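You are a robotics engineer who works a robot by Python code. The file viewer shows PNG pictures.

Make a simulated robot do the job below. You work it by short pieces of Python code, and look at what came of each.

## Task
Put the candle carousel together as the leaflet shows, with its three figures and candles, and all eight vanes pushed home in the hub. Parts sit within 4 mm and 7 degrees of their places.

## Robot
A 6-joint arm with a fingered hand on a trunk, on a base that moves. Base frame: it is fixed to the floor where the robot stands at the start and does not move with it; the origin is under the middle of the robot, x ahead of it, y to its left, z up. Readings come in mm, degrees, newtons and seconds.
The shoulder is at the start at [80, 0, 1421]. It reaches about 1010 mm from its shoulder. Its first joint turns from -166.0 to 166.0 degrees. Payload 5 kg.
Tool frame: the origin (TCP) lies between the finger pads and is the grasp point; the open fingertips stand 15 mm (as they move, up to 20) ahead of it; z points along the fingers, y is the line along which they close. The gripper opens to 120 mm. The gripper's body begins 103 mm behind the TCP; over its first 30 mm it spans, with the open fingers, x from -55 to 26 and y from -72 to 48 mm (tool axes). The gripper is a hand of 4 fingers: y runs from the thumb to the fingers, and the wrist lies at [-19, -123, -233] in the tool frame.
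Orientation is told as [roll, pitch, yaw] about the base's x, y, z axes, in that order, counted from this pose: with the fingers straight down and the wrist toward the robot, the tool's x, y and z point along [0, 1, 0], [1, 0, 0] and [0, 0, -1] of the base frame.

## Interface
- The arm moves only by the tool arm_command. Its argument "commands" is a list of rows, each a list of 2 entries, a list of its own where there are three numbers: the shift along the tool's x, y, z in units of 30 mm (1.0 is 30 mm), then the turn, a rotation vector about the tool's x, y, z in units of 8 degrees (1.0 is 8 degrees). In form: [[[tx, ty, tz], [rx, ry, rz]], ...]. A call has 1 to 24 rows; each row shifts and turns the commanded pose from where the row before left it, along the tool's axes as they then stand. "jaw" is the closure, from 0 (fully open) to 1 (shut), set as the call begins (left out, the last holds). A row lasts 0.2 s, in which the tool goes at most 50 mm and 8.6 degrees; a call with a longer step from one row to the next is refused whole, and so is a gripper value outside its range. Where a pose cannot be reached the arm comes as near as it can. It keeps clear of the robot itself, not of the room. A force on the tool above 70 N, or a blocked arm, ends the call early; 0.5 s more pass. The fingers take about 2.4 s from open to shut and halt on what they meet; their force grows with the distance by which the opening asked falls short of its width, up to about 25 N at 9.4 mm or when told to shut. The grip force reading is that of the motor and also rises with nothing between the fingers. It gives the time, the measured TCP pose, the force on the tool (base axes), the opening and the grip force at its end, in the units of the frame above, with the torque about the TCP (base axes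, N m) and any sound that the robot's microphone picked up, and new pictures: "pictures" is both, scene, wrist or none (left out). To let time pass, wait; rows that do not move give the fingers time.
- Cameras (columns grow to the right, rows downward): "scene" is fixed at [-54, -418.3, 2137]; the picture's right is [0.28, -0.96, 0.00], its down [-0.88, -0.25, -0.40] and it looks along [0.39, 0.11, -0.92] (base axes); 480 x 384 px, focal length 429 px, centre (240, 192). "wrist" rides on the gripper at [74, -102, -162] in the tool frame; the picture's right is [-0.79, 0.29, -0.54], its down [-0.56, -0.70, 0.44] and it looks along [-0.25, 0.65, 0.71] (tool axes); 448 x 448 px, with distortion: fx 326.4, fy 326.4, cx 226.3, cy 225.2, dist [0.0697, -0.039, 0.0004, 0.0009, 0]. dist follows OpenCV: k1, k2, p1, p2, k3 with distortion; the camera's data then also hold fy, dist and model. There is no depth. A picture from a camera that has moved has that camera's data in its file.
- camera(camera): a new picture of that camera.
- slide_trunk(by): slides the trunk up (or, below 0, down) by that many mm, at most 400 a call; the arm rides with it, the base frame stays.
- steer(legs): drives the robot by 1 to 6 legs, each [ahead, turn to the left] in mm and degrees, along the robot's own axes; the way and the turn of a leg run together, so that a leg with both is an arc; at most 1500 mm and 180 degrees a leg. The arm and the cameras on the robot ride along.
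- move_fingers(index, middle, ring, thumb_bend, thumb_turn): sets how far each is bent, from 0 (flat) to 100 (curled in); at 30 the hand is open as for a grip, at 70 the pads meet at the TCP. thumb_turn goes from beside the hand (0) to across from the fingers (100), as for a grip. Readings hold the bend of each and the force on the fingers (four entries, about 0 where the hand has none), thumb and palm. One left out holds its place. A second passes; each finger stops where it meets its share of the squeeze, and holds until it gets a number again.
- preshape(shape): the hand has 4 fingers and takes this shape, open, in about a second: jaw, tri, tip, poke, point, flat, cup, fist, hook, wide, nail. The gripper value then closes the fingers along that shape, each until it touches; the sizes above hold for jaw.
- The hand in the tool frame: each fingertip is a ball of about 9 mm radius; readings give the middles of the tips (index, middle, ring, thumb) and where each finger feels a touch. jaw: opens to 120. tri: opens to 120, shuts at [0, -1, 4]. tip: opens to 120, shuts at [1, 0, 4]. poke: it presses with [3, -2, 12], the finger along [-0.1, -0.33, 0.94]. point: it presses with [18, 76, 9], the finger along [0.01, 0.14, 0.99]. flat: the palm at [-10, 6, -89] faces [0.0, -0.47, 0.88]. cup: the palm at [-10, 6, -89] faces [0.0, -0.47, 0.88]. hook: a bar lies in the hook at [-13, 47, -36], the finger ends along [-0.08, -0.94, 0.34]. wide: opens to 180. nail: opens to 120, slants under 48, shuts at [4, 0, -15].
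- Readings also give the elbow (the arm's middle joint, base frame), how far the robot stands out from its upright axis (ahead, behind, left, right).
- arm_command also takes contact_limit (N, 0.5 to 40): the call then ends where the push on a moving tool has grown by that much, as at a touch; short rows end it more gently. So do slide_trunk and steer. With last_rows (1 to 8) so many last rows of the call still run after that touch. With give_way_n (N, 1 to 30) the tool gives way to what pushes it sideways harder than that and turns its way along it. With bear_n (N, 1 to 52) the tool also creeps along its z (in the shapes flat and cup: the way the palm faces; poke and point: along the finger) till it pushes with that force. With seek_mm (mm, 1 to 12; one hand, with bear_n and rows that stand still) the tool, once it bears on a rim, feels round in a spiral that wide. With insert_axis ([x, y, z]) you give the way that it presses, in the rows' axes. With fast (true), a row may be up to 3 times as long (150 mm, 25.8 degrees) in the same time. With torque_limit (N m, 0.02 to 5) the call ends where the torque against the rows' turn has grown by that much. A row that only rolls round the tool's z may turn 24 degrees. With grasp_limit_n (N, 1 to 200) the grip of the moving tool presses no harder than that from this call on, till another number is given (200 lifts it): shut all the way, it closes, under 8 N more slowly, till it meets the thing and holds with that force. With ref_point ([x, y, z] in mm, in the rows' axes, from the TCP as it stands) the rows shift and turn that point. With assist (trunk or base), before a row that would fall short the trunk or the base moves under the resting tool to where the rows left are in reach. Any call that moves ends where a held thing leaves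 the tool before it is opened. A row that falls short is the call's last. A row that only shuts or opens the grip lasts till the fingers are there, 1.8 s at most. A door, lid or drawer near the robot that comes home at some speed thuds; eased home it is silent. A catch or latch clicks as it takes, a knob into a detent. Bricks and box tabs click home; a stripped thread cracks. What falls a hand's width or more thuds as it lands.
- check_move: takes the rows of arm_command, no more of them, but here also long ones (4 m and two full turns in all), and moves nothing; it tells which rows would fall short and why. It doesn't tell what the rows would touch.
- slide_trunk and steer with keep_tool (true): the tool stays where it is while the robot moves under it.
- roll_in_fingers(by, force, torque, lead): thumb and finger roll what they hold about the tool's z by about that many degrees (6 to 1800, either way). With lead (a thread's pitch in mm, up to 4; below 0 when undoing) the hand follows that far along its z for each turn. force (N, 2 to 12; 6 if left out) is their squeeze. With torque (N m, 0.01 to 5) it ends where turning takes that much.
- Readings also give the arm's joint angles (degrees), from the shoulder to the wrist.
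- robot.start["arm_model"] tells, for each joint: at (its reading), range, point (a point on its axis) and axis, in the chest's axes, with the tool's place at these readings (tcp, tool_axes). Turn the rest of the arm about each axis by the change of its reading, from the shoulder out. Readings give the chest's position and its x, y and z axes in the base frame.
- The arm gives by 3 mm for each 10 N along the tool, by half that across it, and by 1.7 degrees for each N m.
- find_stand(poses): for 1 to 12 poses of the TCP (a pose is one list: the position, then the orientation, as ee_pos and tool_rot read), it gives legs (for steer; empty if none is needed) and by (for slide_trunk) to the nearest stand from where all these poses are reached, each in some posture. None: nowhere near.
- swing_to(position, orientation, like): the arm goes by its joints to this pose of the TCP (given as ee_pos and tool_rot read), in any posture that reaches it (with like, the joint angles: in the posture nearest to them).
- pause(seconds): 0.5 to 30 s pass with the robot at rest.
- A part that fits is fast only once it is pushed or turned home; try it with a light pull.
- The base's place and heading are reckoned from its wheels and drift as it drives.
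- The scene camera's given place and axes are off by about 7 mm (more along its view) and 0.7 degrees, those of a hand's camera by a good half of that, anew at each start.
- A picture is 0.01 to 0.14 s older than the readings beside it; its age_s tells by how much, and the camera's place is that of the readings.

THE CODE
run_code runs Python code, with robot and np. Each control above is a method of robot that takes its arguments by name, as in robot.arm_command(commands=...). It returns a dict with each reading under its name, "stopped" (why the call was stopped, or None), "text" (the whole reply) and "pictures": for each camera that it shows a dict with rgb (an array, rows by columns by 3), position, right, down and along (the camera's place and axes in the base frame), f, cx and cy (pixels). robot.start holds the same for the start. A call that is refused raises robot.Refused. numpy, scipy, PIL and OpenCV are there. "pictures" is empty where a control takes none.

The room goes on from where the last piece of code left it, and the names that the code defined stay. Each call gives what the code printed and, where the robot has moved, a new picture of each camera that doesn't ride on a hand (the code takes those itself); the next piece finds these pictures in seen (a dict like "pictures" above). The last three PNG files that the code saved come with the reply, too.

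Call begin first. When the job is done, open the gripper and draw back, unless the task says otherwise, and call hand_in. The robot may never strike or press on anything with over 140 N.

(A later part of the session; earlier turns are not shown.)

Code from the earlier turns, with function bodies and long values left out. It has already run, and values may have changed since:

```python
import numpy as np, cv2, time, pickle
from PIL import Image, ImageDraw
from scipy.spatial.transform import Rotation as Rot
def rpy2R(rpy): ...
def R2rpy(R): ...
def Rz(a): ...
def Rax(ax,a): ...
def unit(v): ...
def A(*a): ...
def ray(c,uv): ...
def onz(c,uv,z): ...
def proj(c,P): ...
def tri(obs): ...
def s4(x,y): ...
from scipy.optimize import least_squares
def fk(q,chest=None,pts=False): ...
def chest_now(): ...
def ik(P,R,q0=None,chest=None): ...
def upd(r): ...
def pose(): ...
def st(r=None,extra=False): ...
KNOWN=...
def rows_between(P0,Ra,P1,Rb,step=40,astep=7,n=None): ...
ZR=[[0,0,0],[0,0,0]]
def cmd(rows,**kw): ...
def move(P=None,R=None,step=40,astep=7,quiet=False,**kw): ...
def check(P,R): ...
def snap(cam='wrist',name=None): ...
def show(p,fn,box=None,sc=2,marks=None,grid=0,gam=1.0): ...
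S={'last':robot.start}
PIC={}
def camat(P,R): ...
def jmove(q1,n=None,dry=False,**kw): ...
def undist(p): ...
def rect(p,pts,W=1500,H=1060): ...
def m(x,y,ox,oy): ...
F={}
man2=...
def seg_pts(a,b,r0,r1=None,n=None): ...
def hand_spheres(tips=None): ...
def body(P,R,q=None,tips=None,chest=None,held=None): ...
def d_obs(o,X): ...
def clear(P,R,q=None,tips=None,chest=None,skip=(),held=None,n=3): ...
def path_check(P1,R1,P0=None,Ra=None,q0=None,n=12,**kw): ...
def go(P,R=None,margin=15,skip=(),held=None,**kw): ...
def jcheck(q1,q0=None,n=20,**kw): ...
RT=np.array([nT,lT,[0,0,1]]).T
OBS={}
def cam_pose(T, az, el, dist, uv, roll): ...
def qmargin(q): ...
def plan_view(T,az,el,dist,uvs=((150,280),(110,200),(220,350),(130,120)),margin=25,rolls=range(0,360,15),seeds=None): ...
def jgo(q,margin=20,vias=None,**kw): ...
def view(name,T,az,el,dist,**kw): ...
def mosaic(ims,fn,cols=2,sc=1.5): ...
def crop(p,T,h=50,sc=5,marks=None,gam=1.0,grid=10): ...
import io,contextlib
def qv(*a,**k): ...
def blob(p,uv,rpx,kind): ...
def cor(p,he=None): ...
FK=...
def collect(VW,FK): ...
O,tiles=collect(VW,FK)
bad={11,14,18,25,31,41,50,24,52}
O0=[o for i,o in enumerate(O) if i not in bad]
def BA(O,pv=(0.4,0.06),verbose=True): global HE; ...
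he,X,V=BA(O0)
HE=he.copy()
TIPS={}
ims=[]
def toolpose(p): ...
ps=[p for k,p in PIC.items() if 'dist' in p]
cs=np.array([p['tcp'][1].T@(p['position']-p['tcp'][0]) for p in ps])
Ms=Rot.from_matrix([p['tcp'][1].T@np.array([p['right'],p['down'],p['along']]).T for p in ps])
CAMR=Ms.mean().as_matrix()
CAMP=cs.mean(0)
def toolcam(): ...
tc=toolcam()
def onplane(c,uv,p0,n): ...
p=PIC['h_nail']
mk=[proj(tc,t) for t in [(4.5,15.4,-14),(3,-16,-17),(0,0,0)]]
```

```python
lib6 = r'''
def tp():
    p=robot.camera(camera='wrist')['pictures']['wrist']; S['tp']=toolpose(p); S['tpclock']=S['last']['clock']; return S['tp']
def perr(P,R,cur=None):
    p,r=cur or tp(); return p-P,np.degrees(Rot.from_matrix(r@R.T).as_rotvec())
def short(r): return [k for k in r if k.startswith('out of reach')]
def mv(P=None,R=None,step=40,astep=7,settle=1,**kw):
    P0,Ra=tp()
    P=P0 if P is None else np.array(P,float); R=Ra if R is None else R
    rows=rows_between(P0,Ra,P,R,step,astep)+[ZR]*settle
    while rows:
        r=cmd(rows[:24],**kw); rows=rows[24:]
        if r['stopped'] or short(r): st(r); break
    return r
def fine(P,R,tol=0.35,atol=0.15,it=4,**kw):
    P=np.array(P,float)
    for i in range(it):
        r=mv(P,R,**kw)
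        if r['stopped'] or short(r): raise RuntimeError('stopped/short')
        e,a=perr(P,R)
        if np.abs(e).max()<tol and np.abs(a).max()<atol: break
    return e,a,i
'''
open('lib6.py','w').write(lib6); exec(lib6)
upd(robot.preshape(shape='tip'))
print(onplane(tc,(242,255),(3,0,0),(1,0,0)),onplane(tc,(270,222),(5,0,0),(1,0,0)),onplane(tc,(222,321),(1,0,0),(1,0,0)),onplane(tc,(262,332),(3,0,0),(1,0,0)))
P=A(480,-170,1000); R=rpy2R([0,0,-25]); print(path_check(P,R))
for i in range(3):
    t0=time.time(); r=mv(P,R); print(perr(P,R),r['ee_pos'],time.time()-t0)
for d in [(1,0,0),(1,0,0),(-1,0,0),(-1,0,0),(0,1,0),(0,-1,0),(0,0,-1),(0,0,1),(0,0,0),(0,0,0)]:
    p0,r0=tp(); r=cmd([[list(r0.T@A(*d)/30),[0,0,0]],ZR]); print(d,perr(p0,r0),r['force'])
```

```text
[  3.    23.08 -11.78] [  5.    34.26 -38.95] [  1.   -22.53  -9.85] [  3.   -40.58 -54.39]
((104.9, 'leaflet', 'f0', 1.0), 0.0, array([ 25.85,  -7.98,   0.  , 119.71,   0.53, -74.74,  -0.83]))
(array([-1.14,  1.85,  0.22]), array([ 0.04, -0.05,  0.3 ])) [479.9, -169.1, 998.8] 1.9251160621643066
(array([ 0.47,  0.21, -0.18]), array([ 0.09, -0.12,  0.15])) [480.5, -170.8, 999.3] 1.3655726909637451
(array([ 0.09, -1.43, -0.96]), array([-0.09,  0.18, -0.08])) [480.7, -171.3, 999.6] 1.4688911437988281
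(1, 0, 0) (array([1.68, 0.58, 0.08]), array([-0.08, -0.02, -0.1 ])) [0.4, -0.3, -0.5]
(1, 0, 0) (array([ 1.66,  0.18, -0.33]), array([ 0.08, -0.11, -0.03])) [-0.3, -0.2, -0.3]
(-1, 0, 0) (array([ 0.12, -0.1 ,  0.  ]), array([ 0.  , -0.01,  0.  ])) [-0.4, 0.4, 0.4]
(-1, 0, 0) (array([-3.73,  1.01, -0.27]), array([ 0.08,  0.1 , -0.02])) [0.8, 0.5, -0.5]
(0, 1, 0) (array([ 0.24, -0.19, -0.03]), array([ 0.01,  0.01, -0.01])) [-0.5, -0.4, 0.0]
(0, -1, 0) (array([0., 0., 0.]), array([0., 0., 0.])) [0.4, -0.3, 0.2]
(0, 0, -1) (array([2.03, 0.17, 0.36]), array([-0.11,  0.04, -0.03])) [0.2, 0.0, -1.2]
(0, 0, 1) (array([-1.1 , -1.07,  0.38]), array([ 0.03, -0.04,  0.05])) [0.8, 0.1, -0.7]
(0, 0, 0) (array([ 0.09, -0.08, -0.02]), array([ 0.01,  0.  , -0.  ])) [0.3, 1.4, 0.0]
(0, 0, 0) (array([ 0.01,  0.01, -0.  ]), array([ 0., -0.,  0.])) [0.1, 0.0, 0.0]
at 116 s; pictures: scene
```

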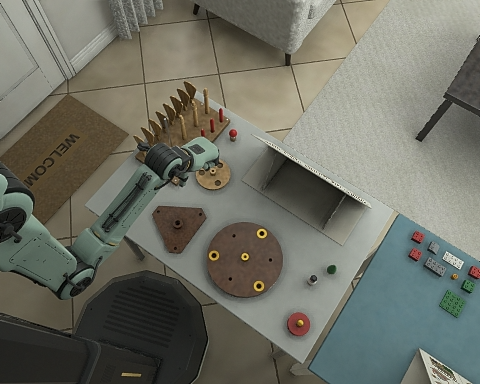

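```python
def feats(p,FK=FK,use_mask=None,he=None):
    c=cor(p,he); o=[]
    for n,(r,kind) in FK.items():
        d=(F[n]-c['position'])@c['along']
        if d<50: continue
        uv=proj(c,F[n])
        if not(3<uv[0]<445 and 3<uv[1]<445): continue
        if use_mask is not None and not use_mask[int(uv[1]),int(uv[0])]: continue
        b=blob(p,uv,r*326/d,kind)
        if b is not None: o.append((n,b))
    return o
p=snap(); ref=p
g0=cv2.cvtColor(p['rgb'],cv2.COLOR_RGB2GRAY)
show(p,'w.png',sc=2,marks=[b for n,b in feats(p)])
for d in [(1,0,0),(1,0,0),(1,0,0),(-1,0,0),(-1,0,0),(-1,0,0),(0,1,0),(0,1,0),(0,-1,0),(0,-1,0),(0,0,-1),(0,0,-1),(0,0,1),(0,0,1)]:
    p0,r0=tp(); r=cmd([[list(r0.T@A(*d)/30),[0,0,0]],ZR,ZR]); p=snap(); c=cor(p)
    print(d,'rep',toolpose(p)[0]-P,'ee',A(*r['ee_pos'])-P,'|',[(n,onz(c,b,F[n][2])[:2]-F[n][:2]) for n,b in feats(p) if n in('D','H1','W')],r['joint angles'],r['chest position'])
```

```text
(1, 0, 0) rep [ 1.71 -1.33 -0.09] ee [ 1.8 -2.  -0.8] | [('D', array([ 0.21, -0.88])), ('W', array([ 1.05, -0.52]))] [25.6, -7.7, 0.0, 119.2, 0.1, -74.6, -0.4] [-0.0, 0.3, 1551.6]
(1, 0, 0) rep [ 3.34 -0.96 -0.24] ee [ 3.  -0.5 -0.6] | [('D', array([ 0.76, -0.48])), ('W', array([ 1.58, -0.11]))] [25.5, -7.6, 0.0, 119.1, 0.1, -74.6, -0.3] [-0.1, 0.3, 1551.6]
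(1, 0, 0) rep [ 4.56 -0.5  -2.47] ee [ 4.3  0.4 -1. ] | [('D', array([-0.16,  0.63])), ('W', array([0.1 , 0.44]))] [25.3, -7.5, 0.0, 118.9, 0.0, -74.6, -0.2] [-0.1, 0.3, 1551.6]
(-1, 0, 0) rep [ 4.49 -0.6  -2.46] ee [ 4.2  0.4 -0.9] | [('D', array([-0.1 ,  0.51])), ('W', array([0.17, 0.31]))] [25.4, -7.5, 0.0, 119.0, 0.0, -74.6, -0.2] [-0.2, 0.3, 1551.6]
(-1, 0, 0) rep [ 3.18  0.66 -0.67] ee [ 3.  -0.9 -1.4] | [('D', array([0.81, 0.29])), ('W', array([1.46, 0.55]))] [25.3, -7.7, 0.0, 119.1, 0.0, -74.6, -0.2] [-0.2, 0.3, 1551.6]
(-1, 0, 0) rep [ 2.25 -0.89 -0.34] ee [ 1.7 -0.3  0.2] | [('D', array([ 1.52, -0.72])), ('W', array([ 2.18, -0.47]))] [25.6, -7.8, 0.0, 119.3, 0.1, -74.7, -0.4] [-0.2, 0.3, 1551.6]
(0, 1, 0) rep [ 1.28  0.73 -1.25] ee [ 2.6  2.1 -0.7] | [('D', array([-0.77,  0.04])), ('W', array([-0.27,  0.03]))] [25.3, -7.8, 0.0, 119.3, -0.1, -74.7, -0.1] [-0.1, 0.4, 1551.6]
(0, 1, 0) rep [ 2.32  1.49 -0.37] ee [ 2.8  2.6 -1.7] | [('D', array([ 1.22, -0.6 ])), ('W', array([ 2.03, -0.35]))] [25.2, -7.9, 0.0, 119.4, -0.1, -74.6, 0.0] [-0.2, 0.3, 1551.6]
(0, -1, 0) rep [ 2.01 -0.17 -0.46] ee [ 0.8  0.4 -0.3] | [('D', array([ 0.76, -0.08])), ('W', array([0.99, 0.21]))] [25.4, -7.9, 0.0, 119.5, 0.1, -74.8, -0.3] [-0.2, 0.3, 1551.6]
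(0, -1, 0) rep [ 0.59 -0.17 -0.44] ee [ 0.6 -0.5 -0.7] | [('D', array([-0.22,  0.47])), ('W', array([0.3 , 0.79]))] [25.6, -7.8, 0.0, 119.3, 0.1, -74.6, -0.4] [-0.1, 0.3, 1551.6]
(0, 0, -1) rep [ 0.52 -0.12 -0.3 ] ee [ 0.5 -0.4 -0.6] | [('D', array([-0.31,  0.38])), ('W', array([0.31, 0.76]))] [25.6, -7.8, 0.0, 119.3, 0.1, -74.6, -0.4] [-0.2, 0.4, 1551.6]
(0, 0, -1) rep [ 1.11  0.31 -3.52] ee [ 2.3  0.7 -3.2] | [('D', array([0.37, 0.07])), ('W', array([0.71, 0.31]))] [25.4, -8.0, 0.0, 119.1, 0.0, -74.2, -0.3] [-0.2, 0.4, 1551.6]
(0, 0, 1) rep [ 1.65 -0.5  -1.74] ee [ 1.9 -0.2 -0.1] | [('D', array([-0.24, -0.29])), ('W', array([ 0.33, -0.05]))] [25.5, -7.8, 0.0, 119.2, 0.1, -74.5, -0.3] [-0.2, 0.4, 1551.6]
(0, 0, 1) rep [ 1.98  0.   -0.42] ee [ 2.1  0.5 -0.4] | [('D', array([ 0.44, -0.06])), ('W', array([1.02, 0.34]))] [25.5, -7.8, 0.0, 119.3, 0.1, -74.6, -0.3] [-0.2, 0.4, 1551.6]
at 125 s; pictures: scene, w.png
```

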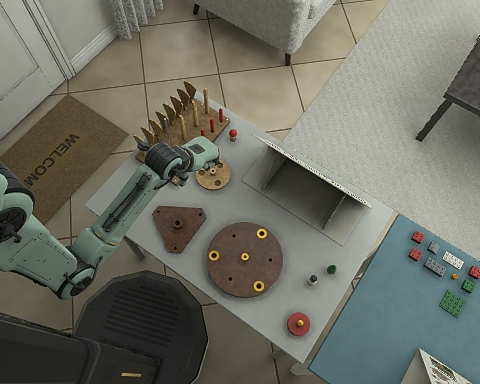

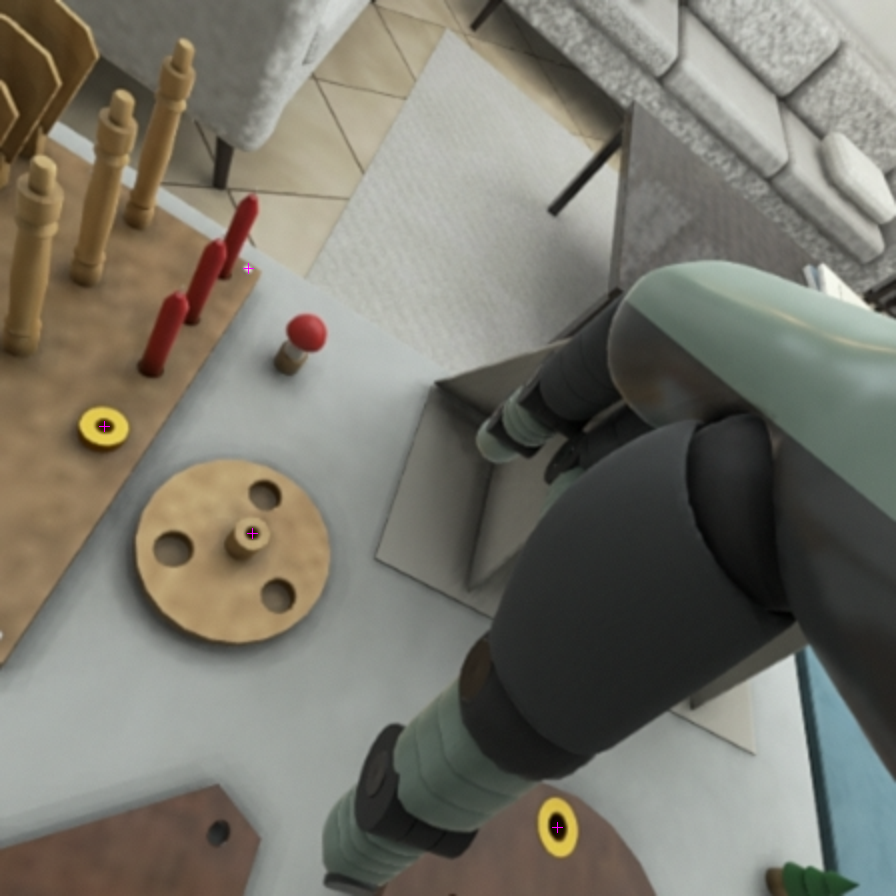

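```python
PIC['rk2']=p
def circ(c,C,r,ax=(0,0,1),n=40):
    ax=unit(ax); u=unit(np.cross(ax,[0.3,0.5,0.81])); v=np.cross(ax,u); t=np.linspace(0,2*np.pi,n)[:,None]
    return proj(c,np.array(C)+r*(np.cos(t)*u+np.sin(t)*v))
def rectview(p,C,ax=(0,0,1),w=20,z0=-20,z1=160,s=6,gam=0.8):
    # picture resampled on the plane through the axis, facing the camera
    c=cor(p) if 'dist' in p else p; C=np.array(C,float); ax=unit(ax); v=c['position']-C; side=unit(np.cross(ax,v))
    a=np.arange(-w,w,1/s)+.5/s; z=np.arange(z1,z0,-1/s)-.5/s
    Pp=C+a[None,:,None]*side+z[:,None,None]*ax
    uv=proj(c,Pp.reshape(-1,3)).reshape(len(z),len(a),2).astype(np.float32)
    im=cv2.remap(p['rgb'],uv[...,0],uv[...,1],cv2.INTER_CUBIC); im=(255*(im/255.)**gam).astype(np.uint8)
    im=Image.fromarray(im); d=ImageDraw.Draw(im)
    for zz in range(int(np.ceil((z0+C[2]*ax[2])/10)*10),int(z1+C[2]*ax[2]),10):
        y=(z1-(zz-C[2]*ax[2]))*s; d.line([(0,y),(6,y)],fill=(255,255,0)); d.text((8,y-5),str(zz),fill=(255,255,0))
        for aa in range(-int(w)//5*5,int(w)+1,5): x=(aa+w)*s; d.point((x,y),fill=(0,255,255)); d.point((x+1,y),fill=(0,255,255))
    for y in range(0,im.height,8): d.point((w*s,y),fill=(255,0,255))
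    el=np.degrees(np.arcsin(unit(v)@ax)); az=np.degrees(np.arctan2(v[1],v[0])); d.text((2,0),'az%.0f el%.0f'%(az,el),fill=(0,255,0))
    return im
for n,o in man2.items():
    if n[0]!='v': F[n],e=tri([(cor(PIC[k]),uv) for k,uv in o.items()]); print(n,F[n],F[n]@RT)
ims=[rectview(PIC[k],A(623.5,-7,760),z0=-10,z1=230,s=5,w=15) for k in ['v1b','rk1','a_flat']]+[rectview(PIC[k],A(689.5,-30,760),z0=-10,z1=230,s=5,w=15) for k in ['v1b','rk1','rk2','l3']]+[rectview(PIC[k],A(697,-101.5,760),z0=-10,z1=230,s=5,w=15) for k in ['rk2','h_tip']]
mosaic(ims,'t.png',cols=9,sc=1)
```

```text
shaft_top [624.1   -7.21 975.5 ] [592.79 195.33 975.5 ]
shaft_bot [623.58  -6.19 763.08] [591.96 196.13 763.08]
post1 [690.26 -30.13 907.41] [662.8  195.08 907.41]
post2 [756.39 -52.79 907.56] [732.71 195.06 907.56]
post3 [823.78 -76.13 904.35] [804.03 194.82 904.35]
cand1 [ 698.01 -101.97  845.28] [693.4  129.63 845.28]
cand2 [ 749.52 -119.82  845.73] [747.92 129.43 845.73]
cand3 [ 800.09 -137.54  849.14] [801.5  129.04 849.14]
hubtop [ 161.51 -584.47  785.83] [ 342.12 -500.64  785.83]
snowtop [ 301.35 -594.17  806.16] [ 477.57 -464.53  806.16]
treetop [ 354.67 -649.72  813.95] [ 546.   -499.8   813.95]
at 125 s; pictures: t.png
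```

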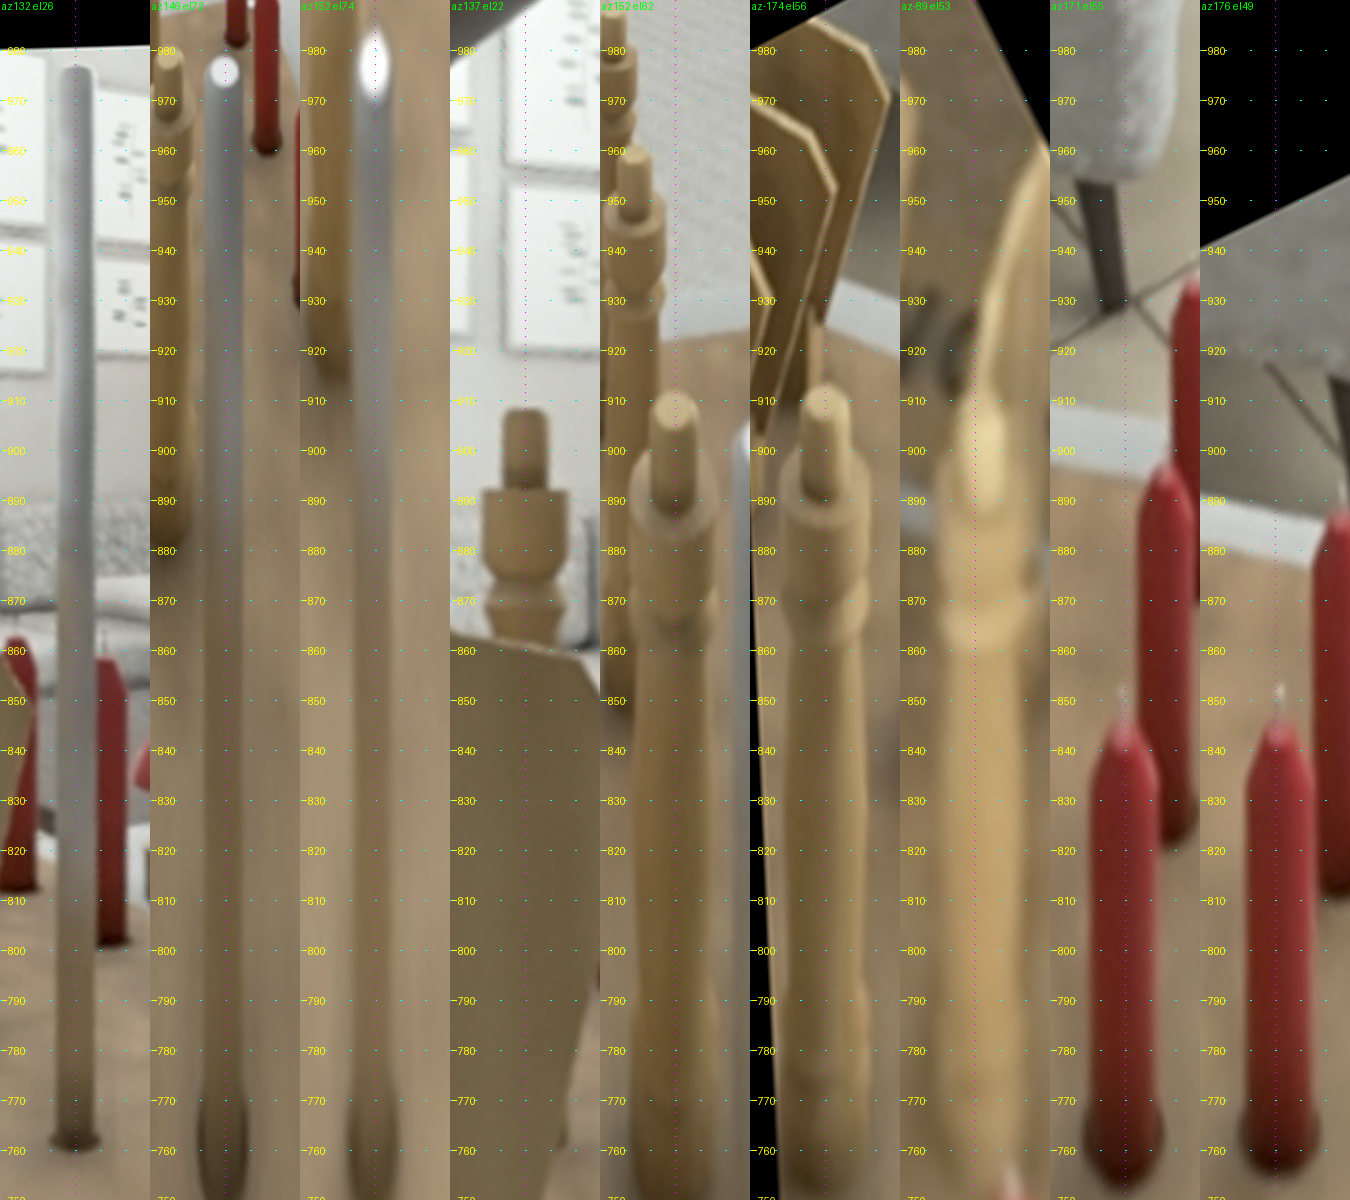

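```python
lib7 = r'''
def meas():
    p,r=tp(); p2,r2=pose()
    return (p+p2)/2,Rot.from_matrix([r,r2]).mean().as_matrix()
def sync(): S['cmd']=meas(); return S['cmd']
def C(): return S['cmd'][0].copy(),S['cmd'][1].copy()
def blend(k=0.3):
    p,r=meas(); P,R=S['cmd']
    S['cmd']=(P+k*(p-P),Rot.from_rotvec(k*Rot.from_matrix(r@R.T).as_rotvec()).as_matrix()@R); return p-P,np.degrees(Rot.from_matrix(r@R.T).as_rotvec())
def mv(P=None,R=None,step=40,astep=7,settle=1,k=0.0,**kw):
    P0,Ra=C()
    P=P0 if P is None else np.array(P,float); R=Ra if R is None else R
    rows=rows_between(P0,Ra,P,R,step,astep)+[ZR]*settle; S['cmd']=(P.copy(),R.copy())
    while rows:
        r=cmd(rows[:24],**kw); rows=rows[24:]
        if r['stopped'] or short(r): sync(); r['bad']=True; st(r); return r
    if k: blend(k)
    return r
def rel(d,**kw): return mv(C()[0]+np.array(d,float),**kw)
def safe(P,R=None,margin=15,skip=(),held=None,k=0.5,**kw):
    R=C()[1] if R is None else R
    w,e,q=path_check(P,R,skip=skip,held=held)
    if w[0]<margin or e>1: raise RuntimeError('path not clear %s ikerr %s q %s'%(w,e,q))
    r=mv(P,R,k=k,**kw)
    if r.get('bad'): raise RuntimeError('move stopped or short')
    return r
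def grip(j,n=2,**kw):
    return cmd([ZR]*n,jaw=j,**kw)
def wait(s=1.0): return upd(robot.pause(seconds=s))
def shape(sh,w=None):
    upd(robot.preshape(shape=sh))
    if w is not None: grip(1-w/120.); wait(.6)
def Rdown(yaw,tilt=0): 
    # tilt about the tool's y: positive puts the index side (+x) up
    return rpy2R([0,0,yaw])@Rax([0,1,0],tilt)
def trunk(by):
    r=upd(robot.slide_trunk(by=by)); sync(); return r
def hs(): 
    r=S['last']; print('w',r['gripper_width'],'ff',r['finger_force'],'tips',r['fingertips'][0],r['fingertips'][1],r['fingertips'][3],'fF',r['finger forces'],'F',r['force'],'M',r['moment'],[ (k,r[k]) for k in r if k not in KNOWN])
'''
open('lib7.py','w').write(lib7); exec(lib7)
KNOWN|={"joints allow a turn about the tool's z of ","joints allow a turn about the tool's z of",'bad'}
c=cor(PIC['v1b']); t=onz(c,(91.5,232.5),762.3); print('rack corner',t,onplane(c,(62.5,227.5),t,unit(np.r_[(t-c['position'])[:2],0])))
print(Rdown(0,30)@A(1,0,0))
sync(); shape('tip',44)
SH=A(623.6,-7.0,976); R=Rdown(-25)
safe(A(560,-80,1030),R); safe(SH+A(0,0,25),R); safe(SH+A(0,0,25),R); st(None,True); print(C()[0])
p=snap(name='sh0'); c=cor(p)
show(p,'w.png',box=(80,180,320,420),sc=4.5,marks=[circ(c,SH,4),circ(c,A(623.6,-6.5,762),5)],grid=10)
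```

```text
rack corner [566.05 119.16 762.3 ] [565.85 118.85 740.97]
[0.   0.87 0.5 ]
t 132.2 pos [622.4, -6.7, 1000.5] rot [0.0, 0.0, -24.7] F [-1.5, -0.2, 0.0] M [0.01, 0.03, 0.01] w 45.8 ff 0.1 stop: None
   q [-3.7, 7.4, 0.0, 102.5, -17.2, -76.8, 27.4] elbow [169.3, 7.1, 1153.6] tips [[0.8, 30.9, 4.7], [-11.3, -3.8, -54.9], [-33.5, -8.6, -66.3], [0.6, -32.3, 2.7]] fF [0.1, 0.0, 0.0, 0.1, 0.0, 0.0] bend [55.0, 93.0, 95.0, 55.0, 100.0]
[ 622.96   -6.54 1000.58]
at 132 s; pictures: scene, w.png
```

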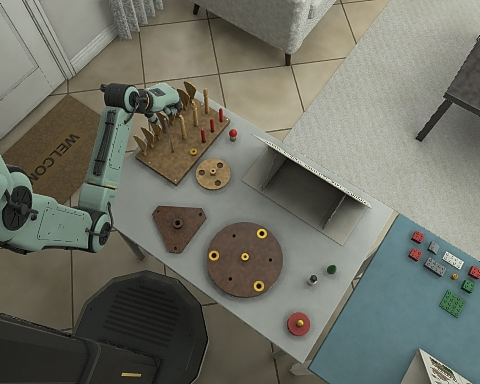

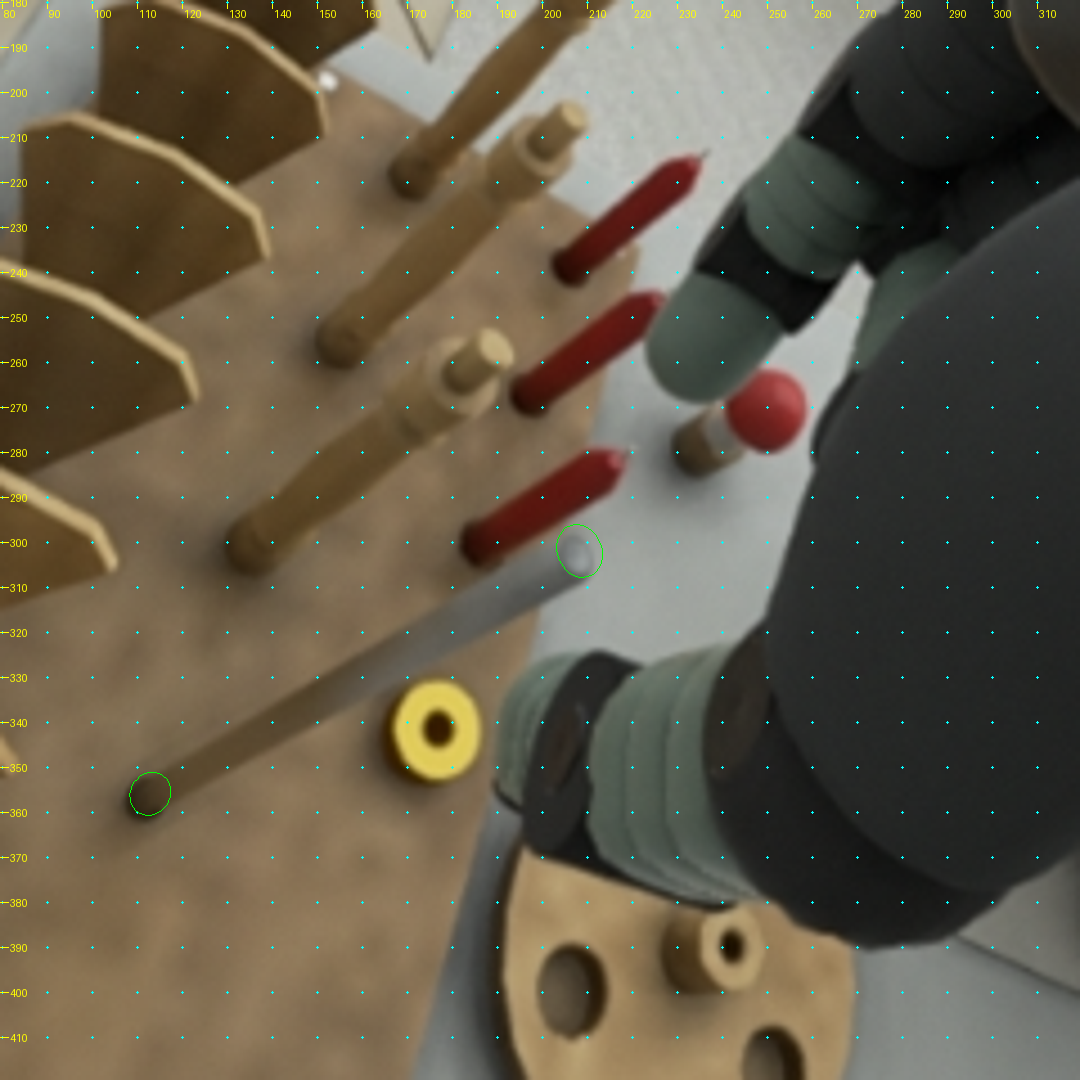

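```python
ZT=742
P=SH-R@A(0.7,0,0)+A(0,0,-18)
mv(P,R,step=15,contact_limit=4); st()
grip(0.8); wait(.5); print(blend(.3)); mv(P,R)
p0=snap(name='sh1')
r=grip(1.0,n=3,grasp_limit_n=12); r=wait(1.0); hs()
p=snap(name='sh2')
tc=toolcam(); mk=[proj(tc,[(0.7,0,-18),(0.7,0,200)])]
mosaic([show(x,None,box=(100,220,300,400),sc=3.5,marks=mk,grid=10) for x in (p0,p)],'w.png',sc=1)
```

```text
t 134.3 pos [624.3, -8.5, 959.9] rot [0.0, 0.0, -25.2] F [0.1, -0.2, -0.4] M [0.01, -0.02, 0.0] w 45.8 ff 0.0 stop: None
(array([ 1.57, -1.24,  2.23]), array([ 0.01, -0.09, -0.2 ]))
w 4.2 ff 11.9 tips [3.3, 7.6, 5.3] [-10.7, -3.4, -69.2] [-0.1, -12.1, 3.1] fF [10.6, 0.0, 0.0, 0.0, 10.9, 0.0] F [1.4, 0.2, -0.2] M [-0.04, 0.03, -0.01] [('mean force', [-0.12, -0.12, 0.01]), ('touch', [[1.4, 2.8, 4.9], None, None, [-0.2, -5.0, 3.4]])]
at 140 s; pictures: scene, w.png
```

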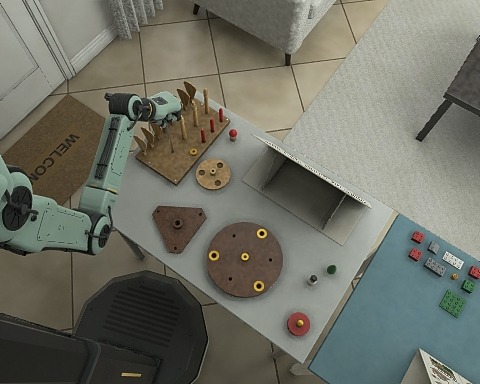

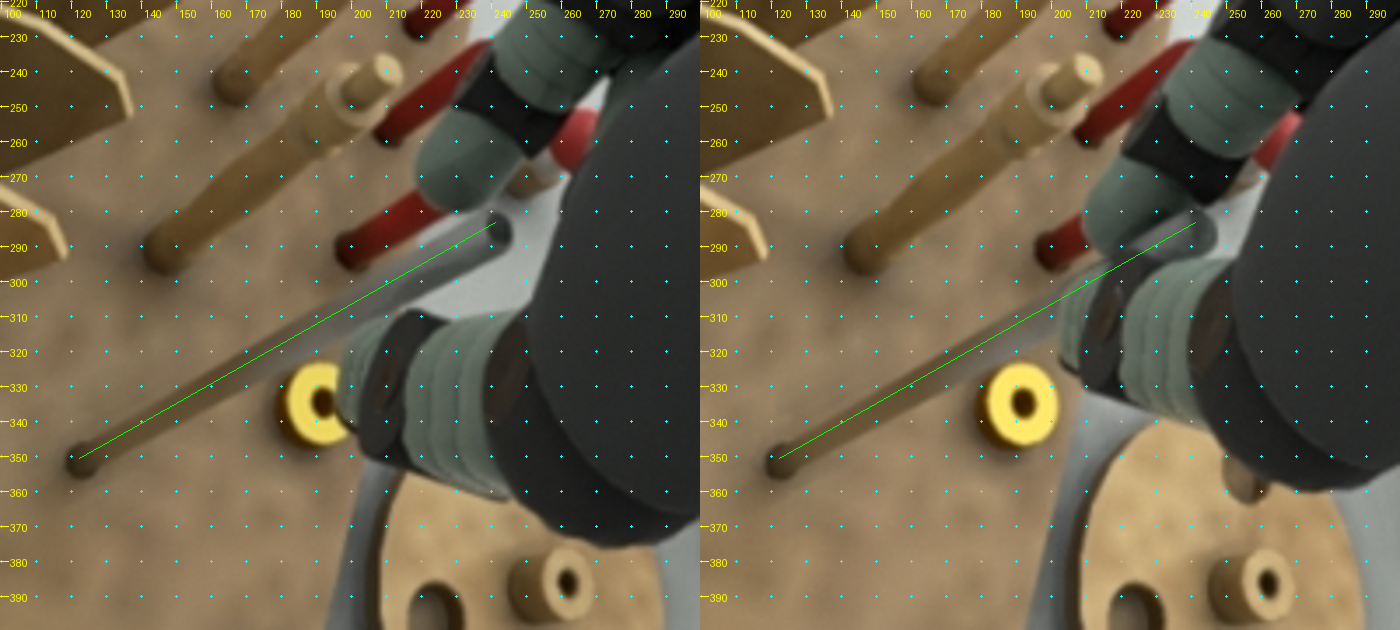

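```python
Pg=C()[0]; print(Pg, meas()[0])
r=rel((0,0,30),step=6,contact_limit=6); wait(1); hs()
r=rel((0,0,50),step=15); wait(1.5); hs(); print(blend(.3))
p=snap(name='sh3')
show(p,'w.png',box=(80,250,280,400),sc=6,marks=mk,grid=10)
```

```text
[623.3   -7.63 958.  ] [624.91  -7.34 958.2 ]
w 4.3 ff 11.9 tips [2.9, 9.5, 4.9] [-10.7, -3.4, -69.2] [-0.1, -12.1, 3.1] fF [10.9, 0.1, 0.0, 0.1, 10.7, 0.0] F [0.2, -0.3, -0.6] M [-0.01, -0.02, 0.01] [('mean force', [0.23, -0.01, -1.32]), ('touch', [[0.8, 2.9, 4.7], None, None, [0.1, -5.1, 2.1]])]
w 4.4 ff 12.3 tips [2.9, 9.5, 4.9] [-10.7, -3.4, -69.2] [0.6, -12.6, 2.2] fF [11.0, 0.0, 0.0, 0.0, 10.7, 0.1] F [-0.4, -0.4, -1.3] M [0.01, 0.04, 0.02] [('mean force', [0.11, 0.1, -0.66]), ('touch', [[0.7, 2.5, 5.0], None, None, [-0.4, -5.5, 2.6]])]
(array([ 1.59, -0.05, -1.27]), array([-0.04, -0.06, -0.2 ]))
at 145 s; pictures: scene, w.png
```

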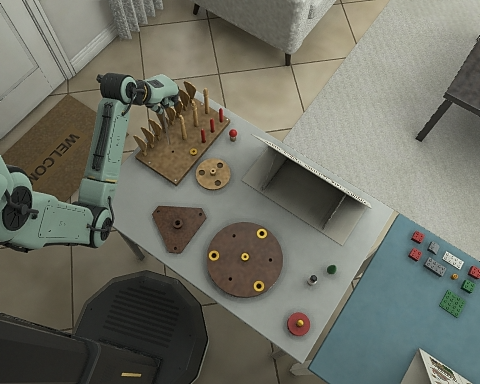

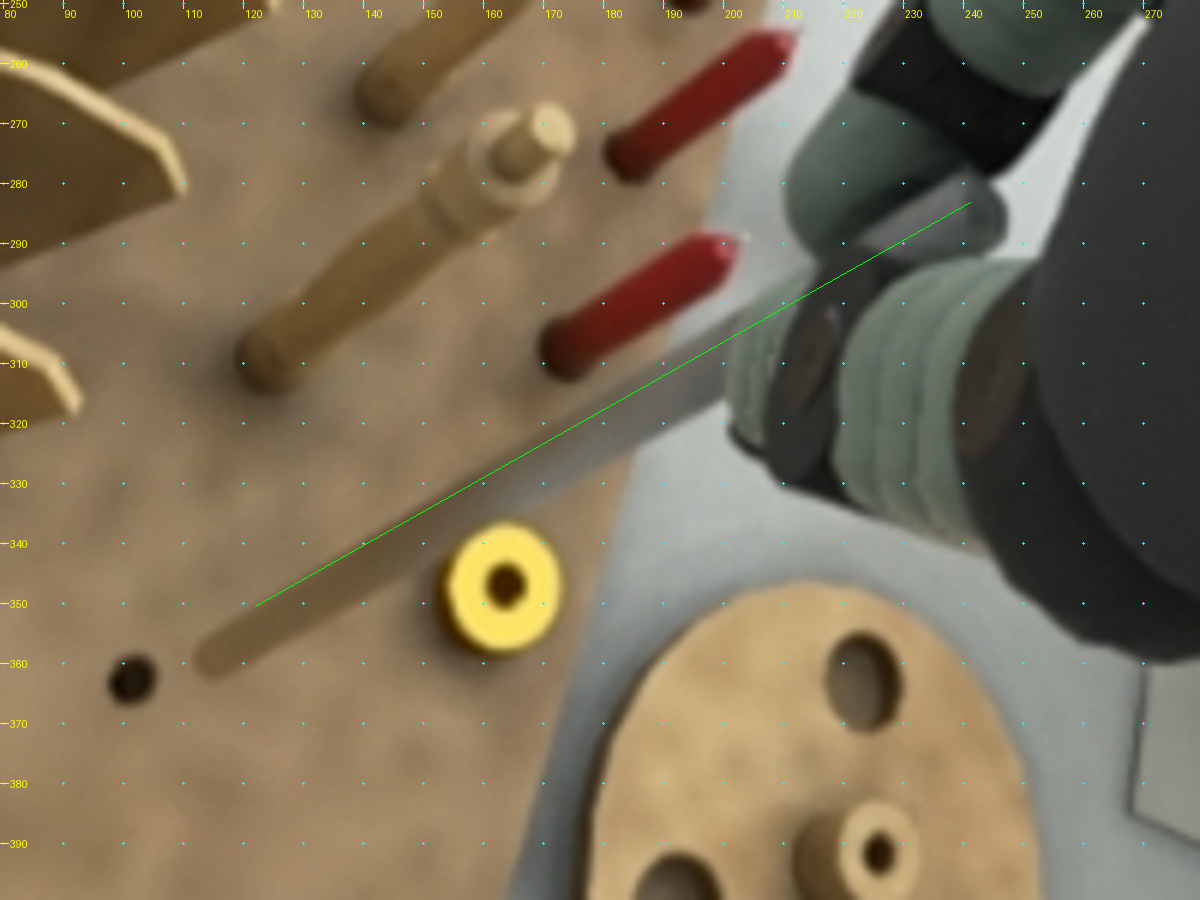

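```python
for L in (208,212,216): print(L,onz(tc,(115.2,358.8),L))
# scene camera calibration
s=robot.start['pictures']['scene']
so={'sNR':(175,179.8),'sFL':(201.5,103.8),'sFR':(226.8,119),'sNL':(149,162),'W':(193.3,151),'D':(212.4,170.5),'C1':(261.3,233),'C2':(213.4,255),'C3':(258.3,285.6),'H1':(233.5,235.2),'H2':(270,259.5),'H3':(229.8,278.4),'Bc':(244.5,256.2)}
for n in so:
    b=blob(s,so[n],FK[n][0]*429/1400,FK[n][1])
    if b is not None and np.linalg.norm(b-so[n])<1: so[n]=b
so['shaft_top']=(164.5,118.5); F['shaft_top']=SH
so['ltop']=(250.5,133.5); F['ltop']=tri([(cor(PIC['l1']),(305.6,307.6)),(cor(PIC['l0']),(227,312.6)),(cor(PIC['c0']),m(1016,349,672,0)),(cor(PIC['l3']),m(329,487,0,0))])[0]
def f(x): 
    c=cor(s,x); return np.r_[np.ravel([(proj(c,F[n])-so[n])/.2 for n in so]),x[:3]/8,x[3:]/.8]
r=least_squares(f,np.zeros(6),loss='soft_l1'); SE=r.x; print(SE,r.fun*.2,F['ltop'])
SC=cor(s,SE)
def scn(name=None):
    p=cor(snap('scene'),SE)
    if name: PIC[name]=p
    return p
s1=scn(); P,R=C()
E=P+R@onz(tc,(115.2,358.8),212)
show(s1,'s.png',box=(145,100,195,160),sc=16,marks=[proj(s1,E),proj(s1,P)],grid=10)
```

```text
208 [  1.49  -7.8  208.  ]
212 [  0.7   -6.77 212.  ]
216 [ -0.08  -5.74 216.  ]
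[ 3.2  -3.21 -6.83 -0.04  1.33 -0.28] [ 0.08 -0.08  0.06 -0.29  0.05  0.04 -0.11  0.22 -0.08  0.22  0.07  0.02 -0.02  0.07 -0.08 -0.09 -0.12 -0.04 -0.04  0.11 -0.02  0.01  0.02 -0.15  0.12  0.01
 -0.13  0.17  0.47 -0.48  0.08 -0.08 -0.17 -0.01  0.33 -0.07] [ 632.12 -290.11 1007.93]
at 145 s; pictures: s.png
```

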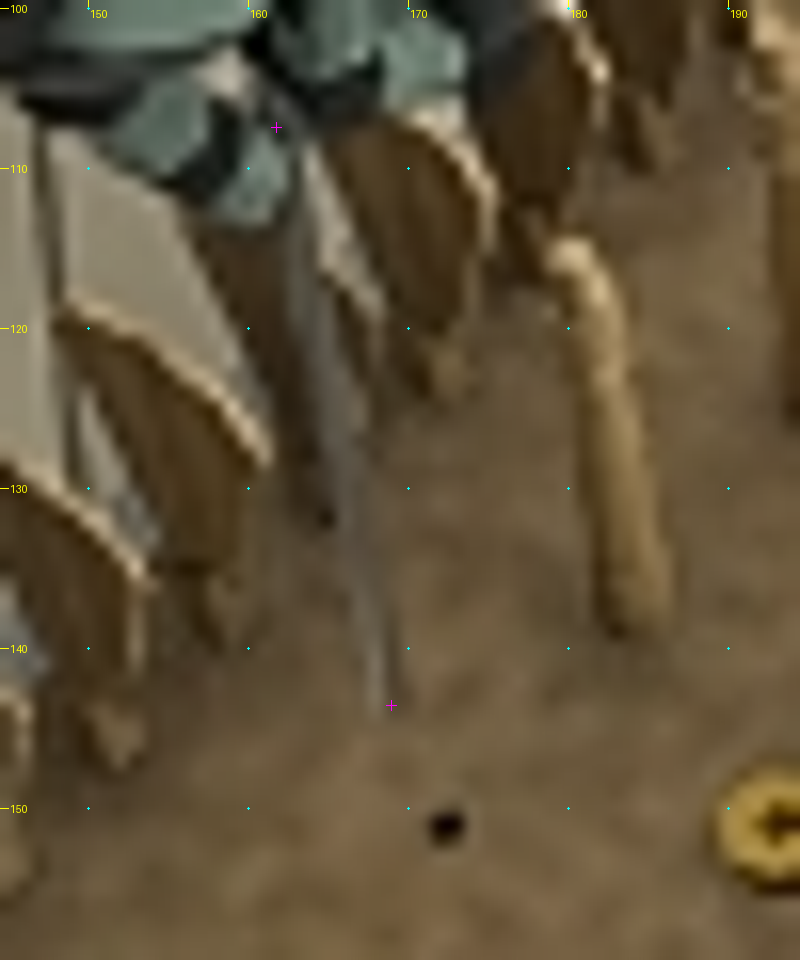

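```python
def upright(R,axis_tool,to=(0,0,-1)):
    return Rot.align_vectors([np.array(to,float)],[R@unit(axis_tool)])[0].as_matrix()@R
del OBS['shaft']
Et=onz(tc,(115.2,358.8),212.5); Gt=A(0.3,-1.4,4)
held=seg_pts(Gt,Et,4)
R=upright(Rdown(-55),Et-Gt); B=F['Bc'].copy()
Pa=B+A(0,0,45)-R@Et
safe(Pa,R,held=held,step=20,astep=3,margin=10); 
safe(B+A(0,0,8)-R@Et,R,held=held,step=10,margin=2); wait(1); hs()
p=snap(name='sh4'); c=cor(p)
print(feats(p,{k:FK[k] for k in FK if k[0] in 'HC'}))
show(p,'w.png',box=(70,320,160,400),sc=12,marks=[circ(c,B,4.5),circ(c,B,11),circ(tc,Et,3.9)],grid=5)
show(p,'w2.png',sc=2)
```

```text
w 3.9 ff 12.1 tips [2.9, 9.5, 4.9] [-10.7, -3.4, -69.2] [0.5, -11.6, 3.0] fF [10.6, 0.0, 0.0, 0.1, 10.6, 0.0] F [0.3, -0.8, -0.6] M [0.02, 0.01, -0.03] [('mean force', [0.05, 0.02, -1.02]), ('touch', [[1.8, 3.2, 4.6], None, None, [-0.1, -5.3, 2.8]])]
[('H1', array([ 30.27, 335.17])), ('H2', array([161.86, 315.18])), ('C1', array([ 99.04, 274.85])), ('C3', array([187.07, 391.11]))]
at 153 s; pictures: scene, w.png, w2.png
```

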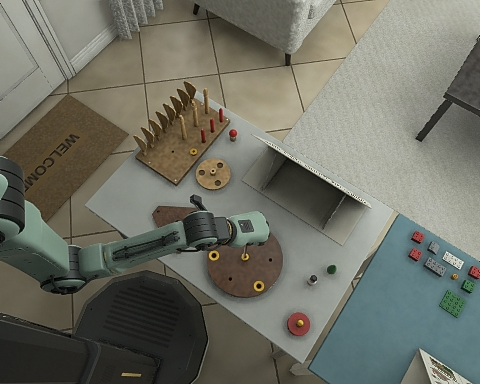

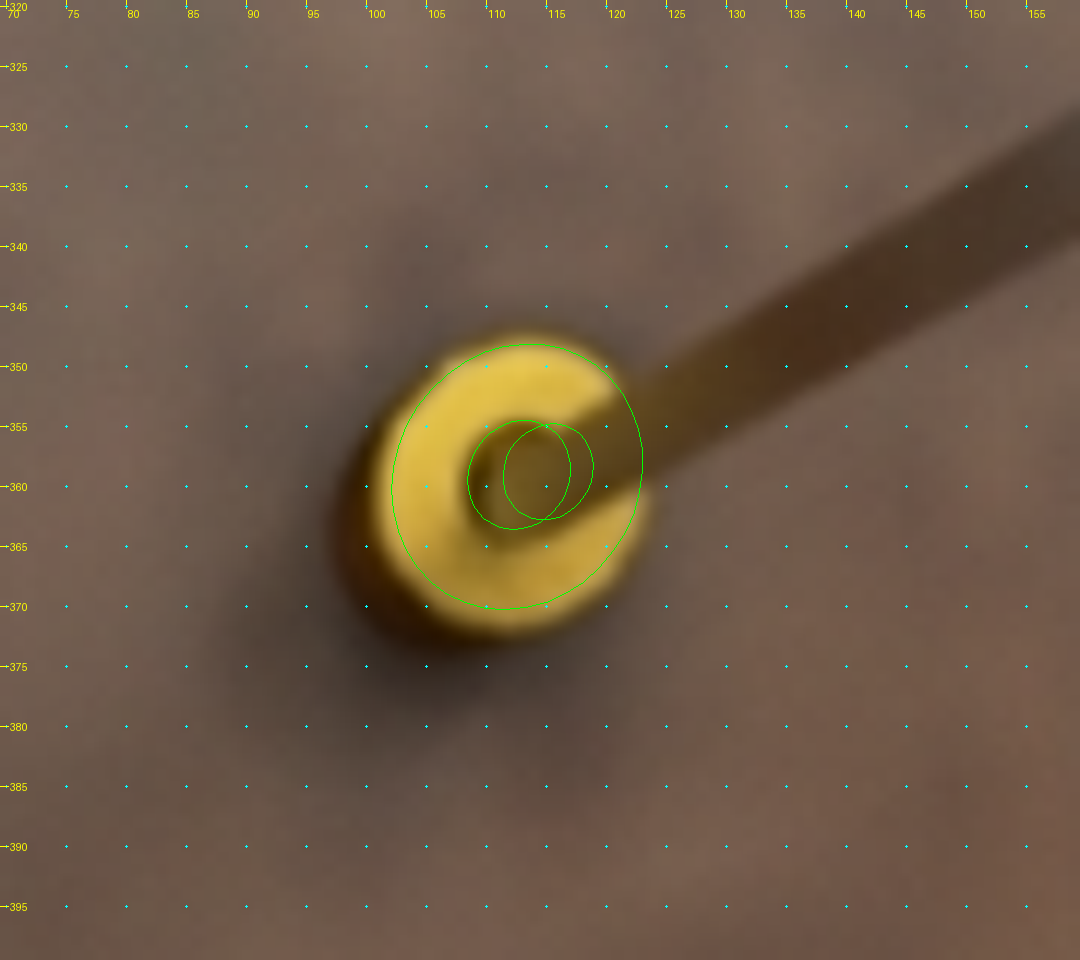

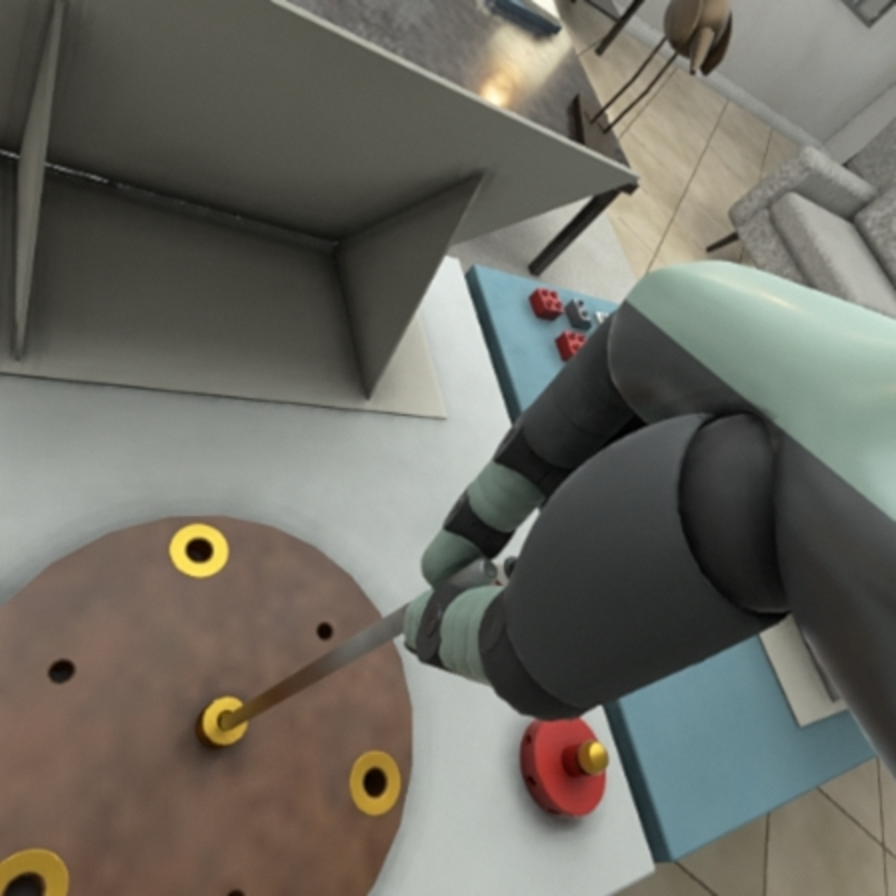

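```python
lib8 = r'''
def locate(p,names=None,extra=(),verbose=True,pv=(0.7,0.1)):
    fk_={k:FK[k] for k in (names or FK)}
    o=[(F[n],b,n) for n,b in feats(p,fk_)]+[(a,b,'x') for a,b in extra]
    def f(x):
        c=cor(p,HE+x); return np.r_[np.ravel([(proj(c,X)-b)/.2 for X,b,n in o]),x[:3]/pv[0],x[3:]/pv[1]]
    s=least_squares(f,np.zeros(6),loss='cauchy',f_scale=2); c=cor(p,HE+s.x)
    tc=toolcam(); Mt=np.array([tc['right'],tc['down'],tc['along']]).T; M=np.array([c['right'],c['down'],c['along']]).T
    R=M@Mt.T; P=c['position']-R@tc['position']; c['P']=P; c['R']=R
    if verbose: print('locate',s.x,{n:round(float(np.linalg.norm(proj(c,X)-b)),2) for X,b,n in o},'dP',P-S['cmd'][0],'dR',np.degrees(Rot.from_matrix(R@S['cmd'][1].T).as_rotvec()))
    return c
def rv2(c,rgb,C0,ax,w=12,z0=-15,z1=40,s=12,gam=0.8,marks=()):
    C0=np.array(C0,float); ax=unit(ax); v=c['position']-C0; side=unit(np.cross(ax,v))
    a=np.arange(-w,w,1/s)+.5/s; z=np.arange(z1,z0,-1/s)-.5/s
    Pp=C0+a[None,:,None]*side+z[:,None,None]*ax
    uv=proj(c,Pp.reshape(-1,3)).reshape(len(z),len(a),2).astype(np.float32)
    im=cv2.remap(rgb,uv[...,0],uv[...,1],cv2.INTER_CUBIC); im=(255*(im/255.)**gam).astype(np.uint8)
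    im=Image.fromarray(im); d=ImageDraw.Draw(im); nrm=np.cross(side,ax)
    for zz in range(int(np.ceil(z0/5)*5),int(z1),5):
        y=(z1-zz)*s; d.text((2,y-5),str(zz),fill=(255,255,0))
        for aa in range(-(int(w)//5)*5,int(w)+1,5): x=(aa+w)*s; d.rectangle((x-1,y-1,x,y),fill=(0,255,255))
    for y in range(0,im.height,8): d.point((w*s,y),fill=(255,0,255))
    for mk in marks:
        q=np.array([onplane(c,u,C0,nrm)-C0 for u in mk]); d.line([((x@side+w)*s,(z1-x@ax)*s) for x in q],fill=(0,255,0))
    return im,side
'''
open('lib8.py','w').write(lib8); exec(lib8)
BASEF=['H1','H2','H3','C1','C2','C3']
c=locate(p,BASEF)
i1,side=rv2(tc,PIC['sh3']['rgb'],Et,Gt-Et,w=16,z0=-25,z1=60,marks=[circ(tc,Et,3.9)]); i2,_=rv2(tc,p['rgb'],Et,Gt-Et,w=16,z0=-25,z1=60,marks=[circ(tc,Et,3.9),circ(c,B,4.5)]); print(side)
mosaic([i1,i2],'w.png',sc=1)
print(c['P']+c['R']@Et-B)
```

```text
locate [ 0.15 -0.19  0.19  0.04  0.03  0.01] {'H1': 0.07, 'H2': 0.06, 'C1': 0.16, 'C3': 0.08} dP [-0.54 -0.26 -0.54] dR [-0.05  0.04 -0.03]
[-0.82 -0.57 -0.01]
[-0.77 -0.43  7.16]
at 153 s; pictures: w.png
```

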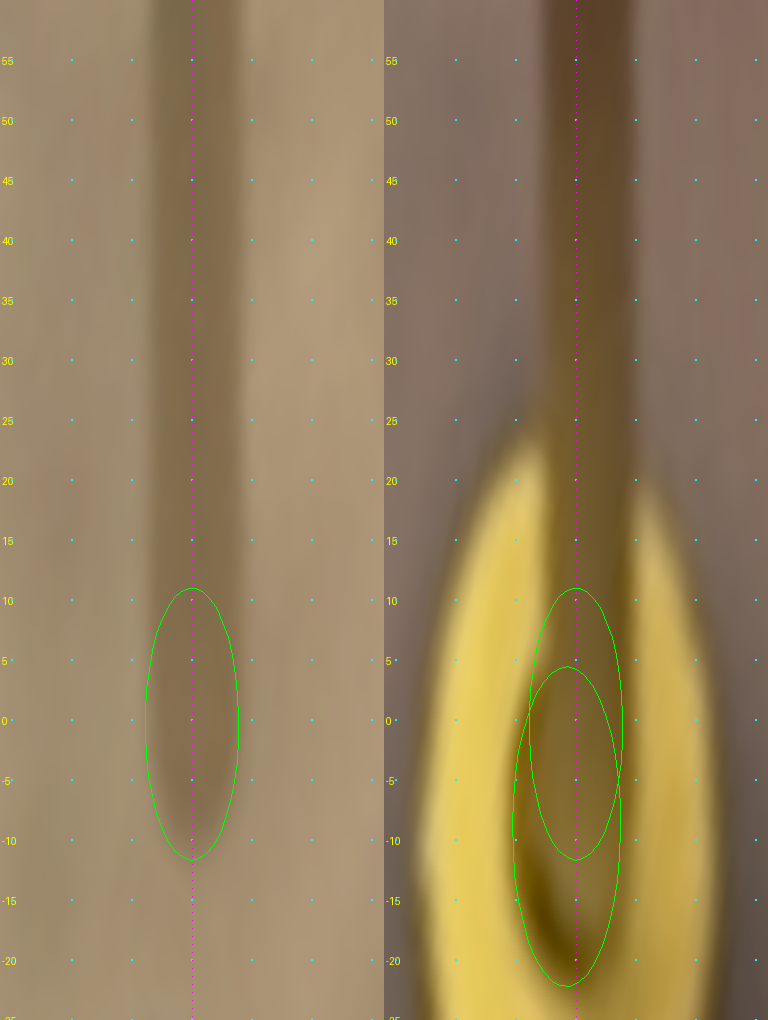

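```python
S['cmd']=(c['P'],c['R'])
Pa=B+A(0,0,12)-R@Et+R@side*-22
mv(Pa,R,step=6); wait(1); p=snap(name='sh5')
i3,_=rv2(tc,p['rgb'],Et,Gt-Et,w=16,z0=-25,z1=60,marks=[circ(tc,Et,3.9)])
mosaic([i1,i3],'w.png',sc=1)
mosaic([show(x,None,box=(200,260,260,320),sc=8,grid=10) for x in (PIC['sh3'],p)],'w2.png',sc=1); hs()
```

```text
w 3.9 ff 11.9 tips [2.9, 9.5, 4.9] [-10.7, -3.4, -69.2] [0.5, -11.6, 3.0] fF [10.6, 0.0, 0.0, 0.1, 10.6, 0.0] F [0.2, -0.1, -0.7] M [0.01, 0.0, 0.01] [('mean force', [-0.03, -0.02, -1.09]), ('touch', [[0.6, 1.9, 5.7], None, None, [-0.8, -4.4, 3.4]])]
at 156 s; pictures: scene, w.png, w2.png
```

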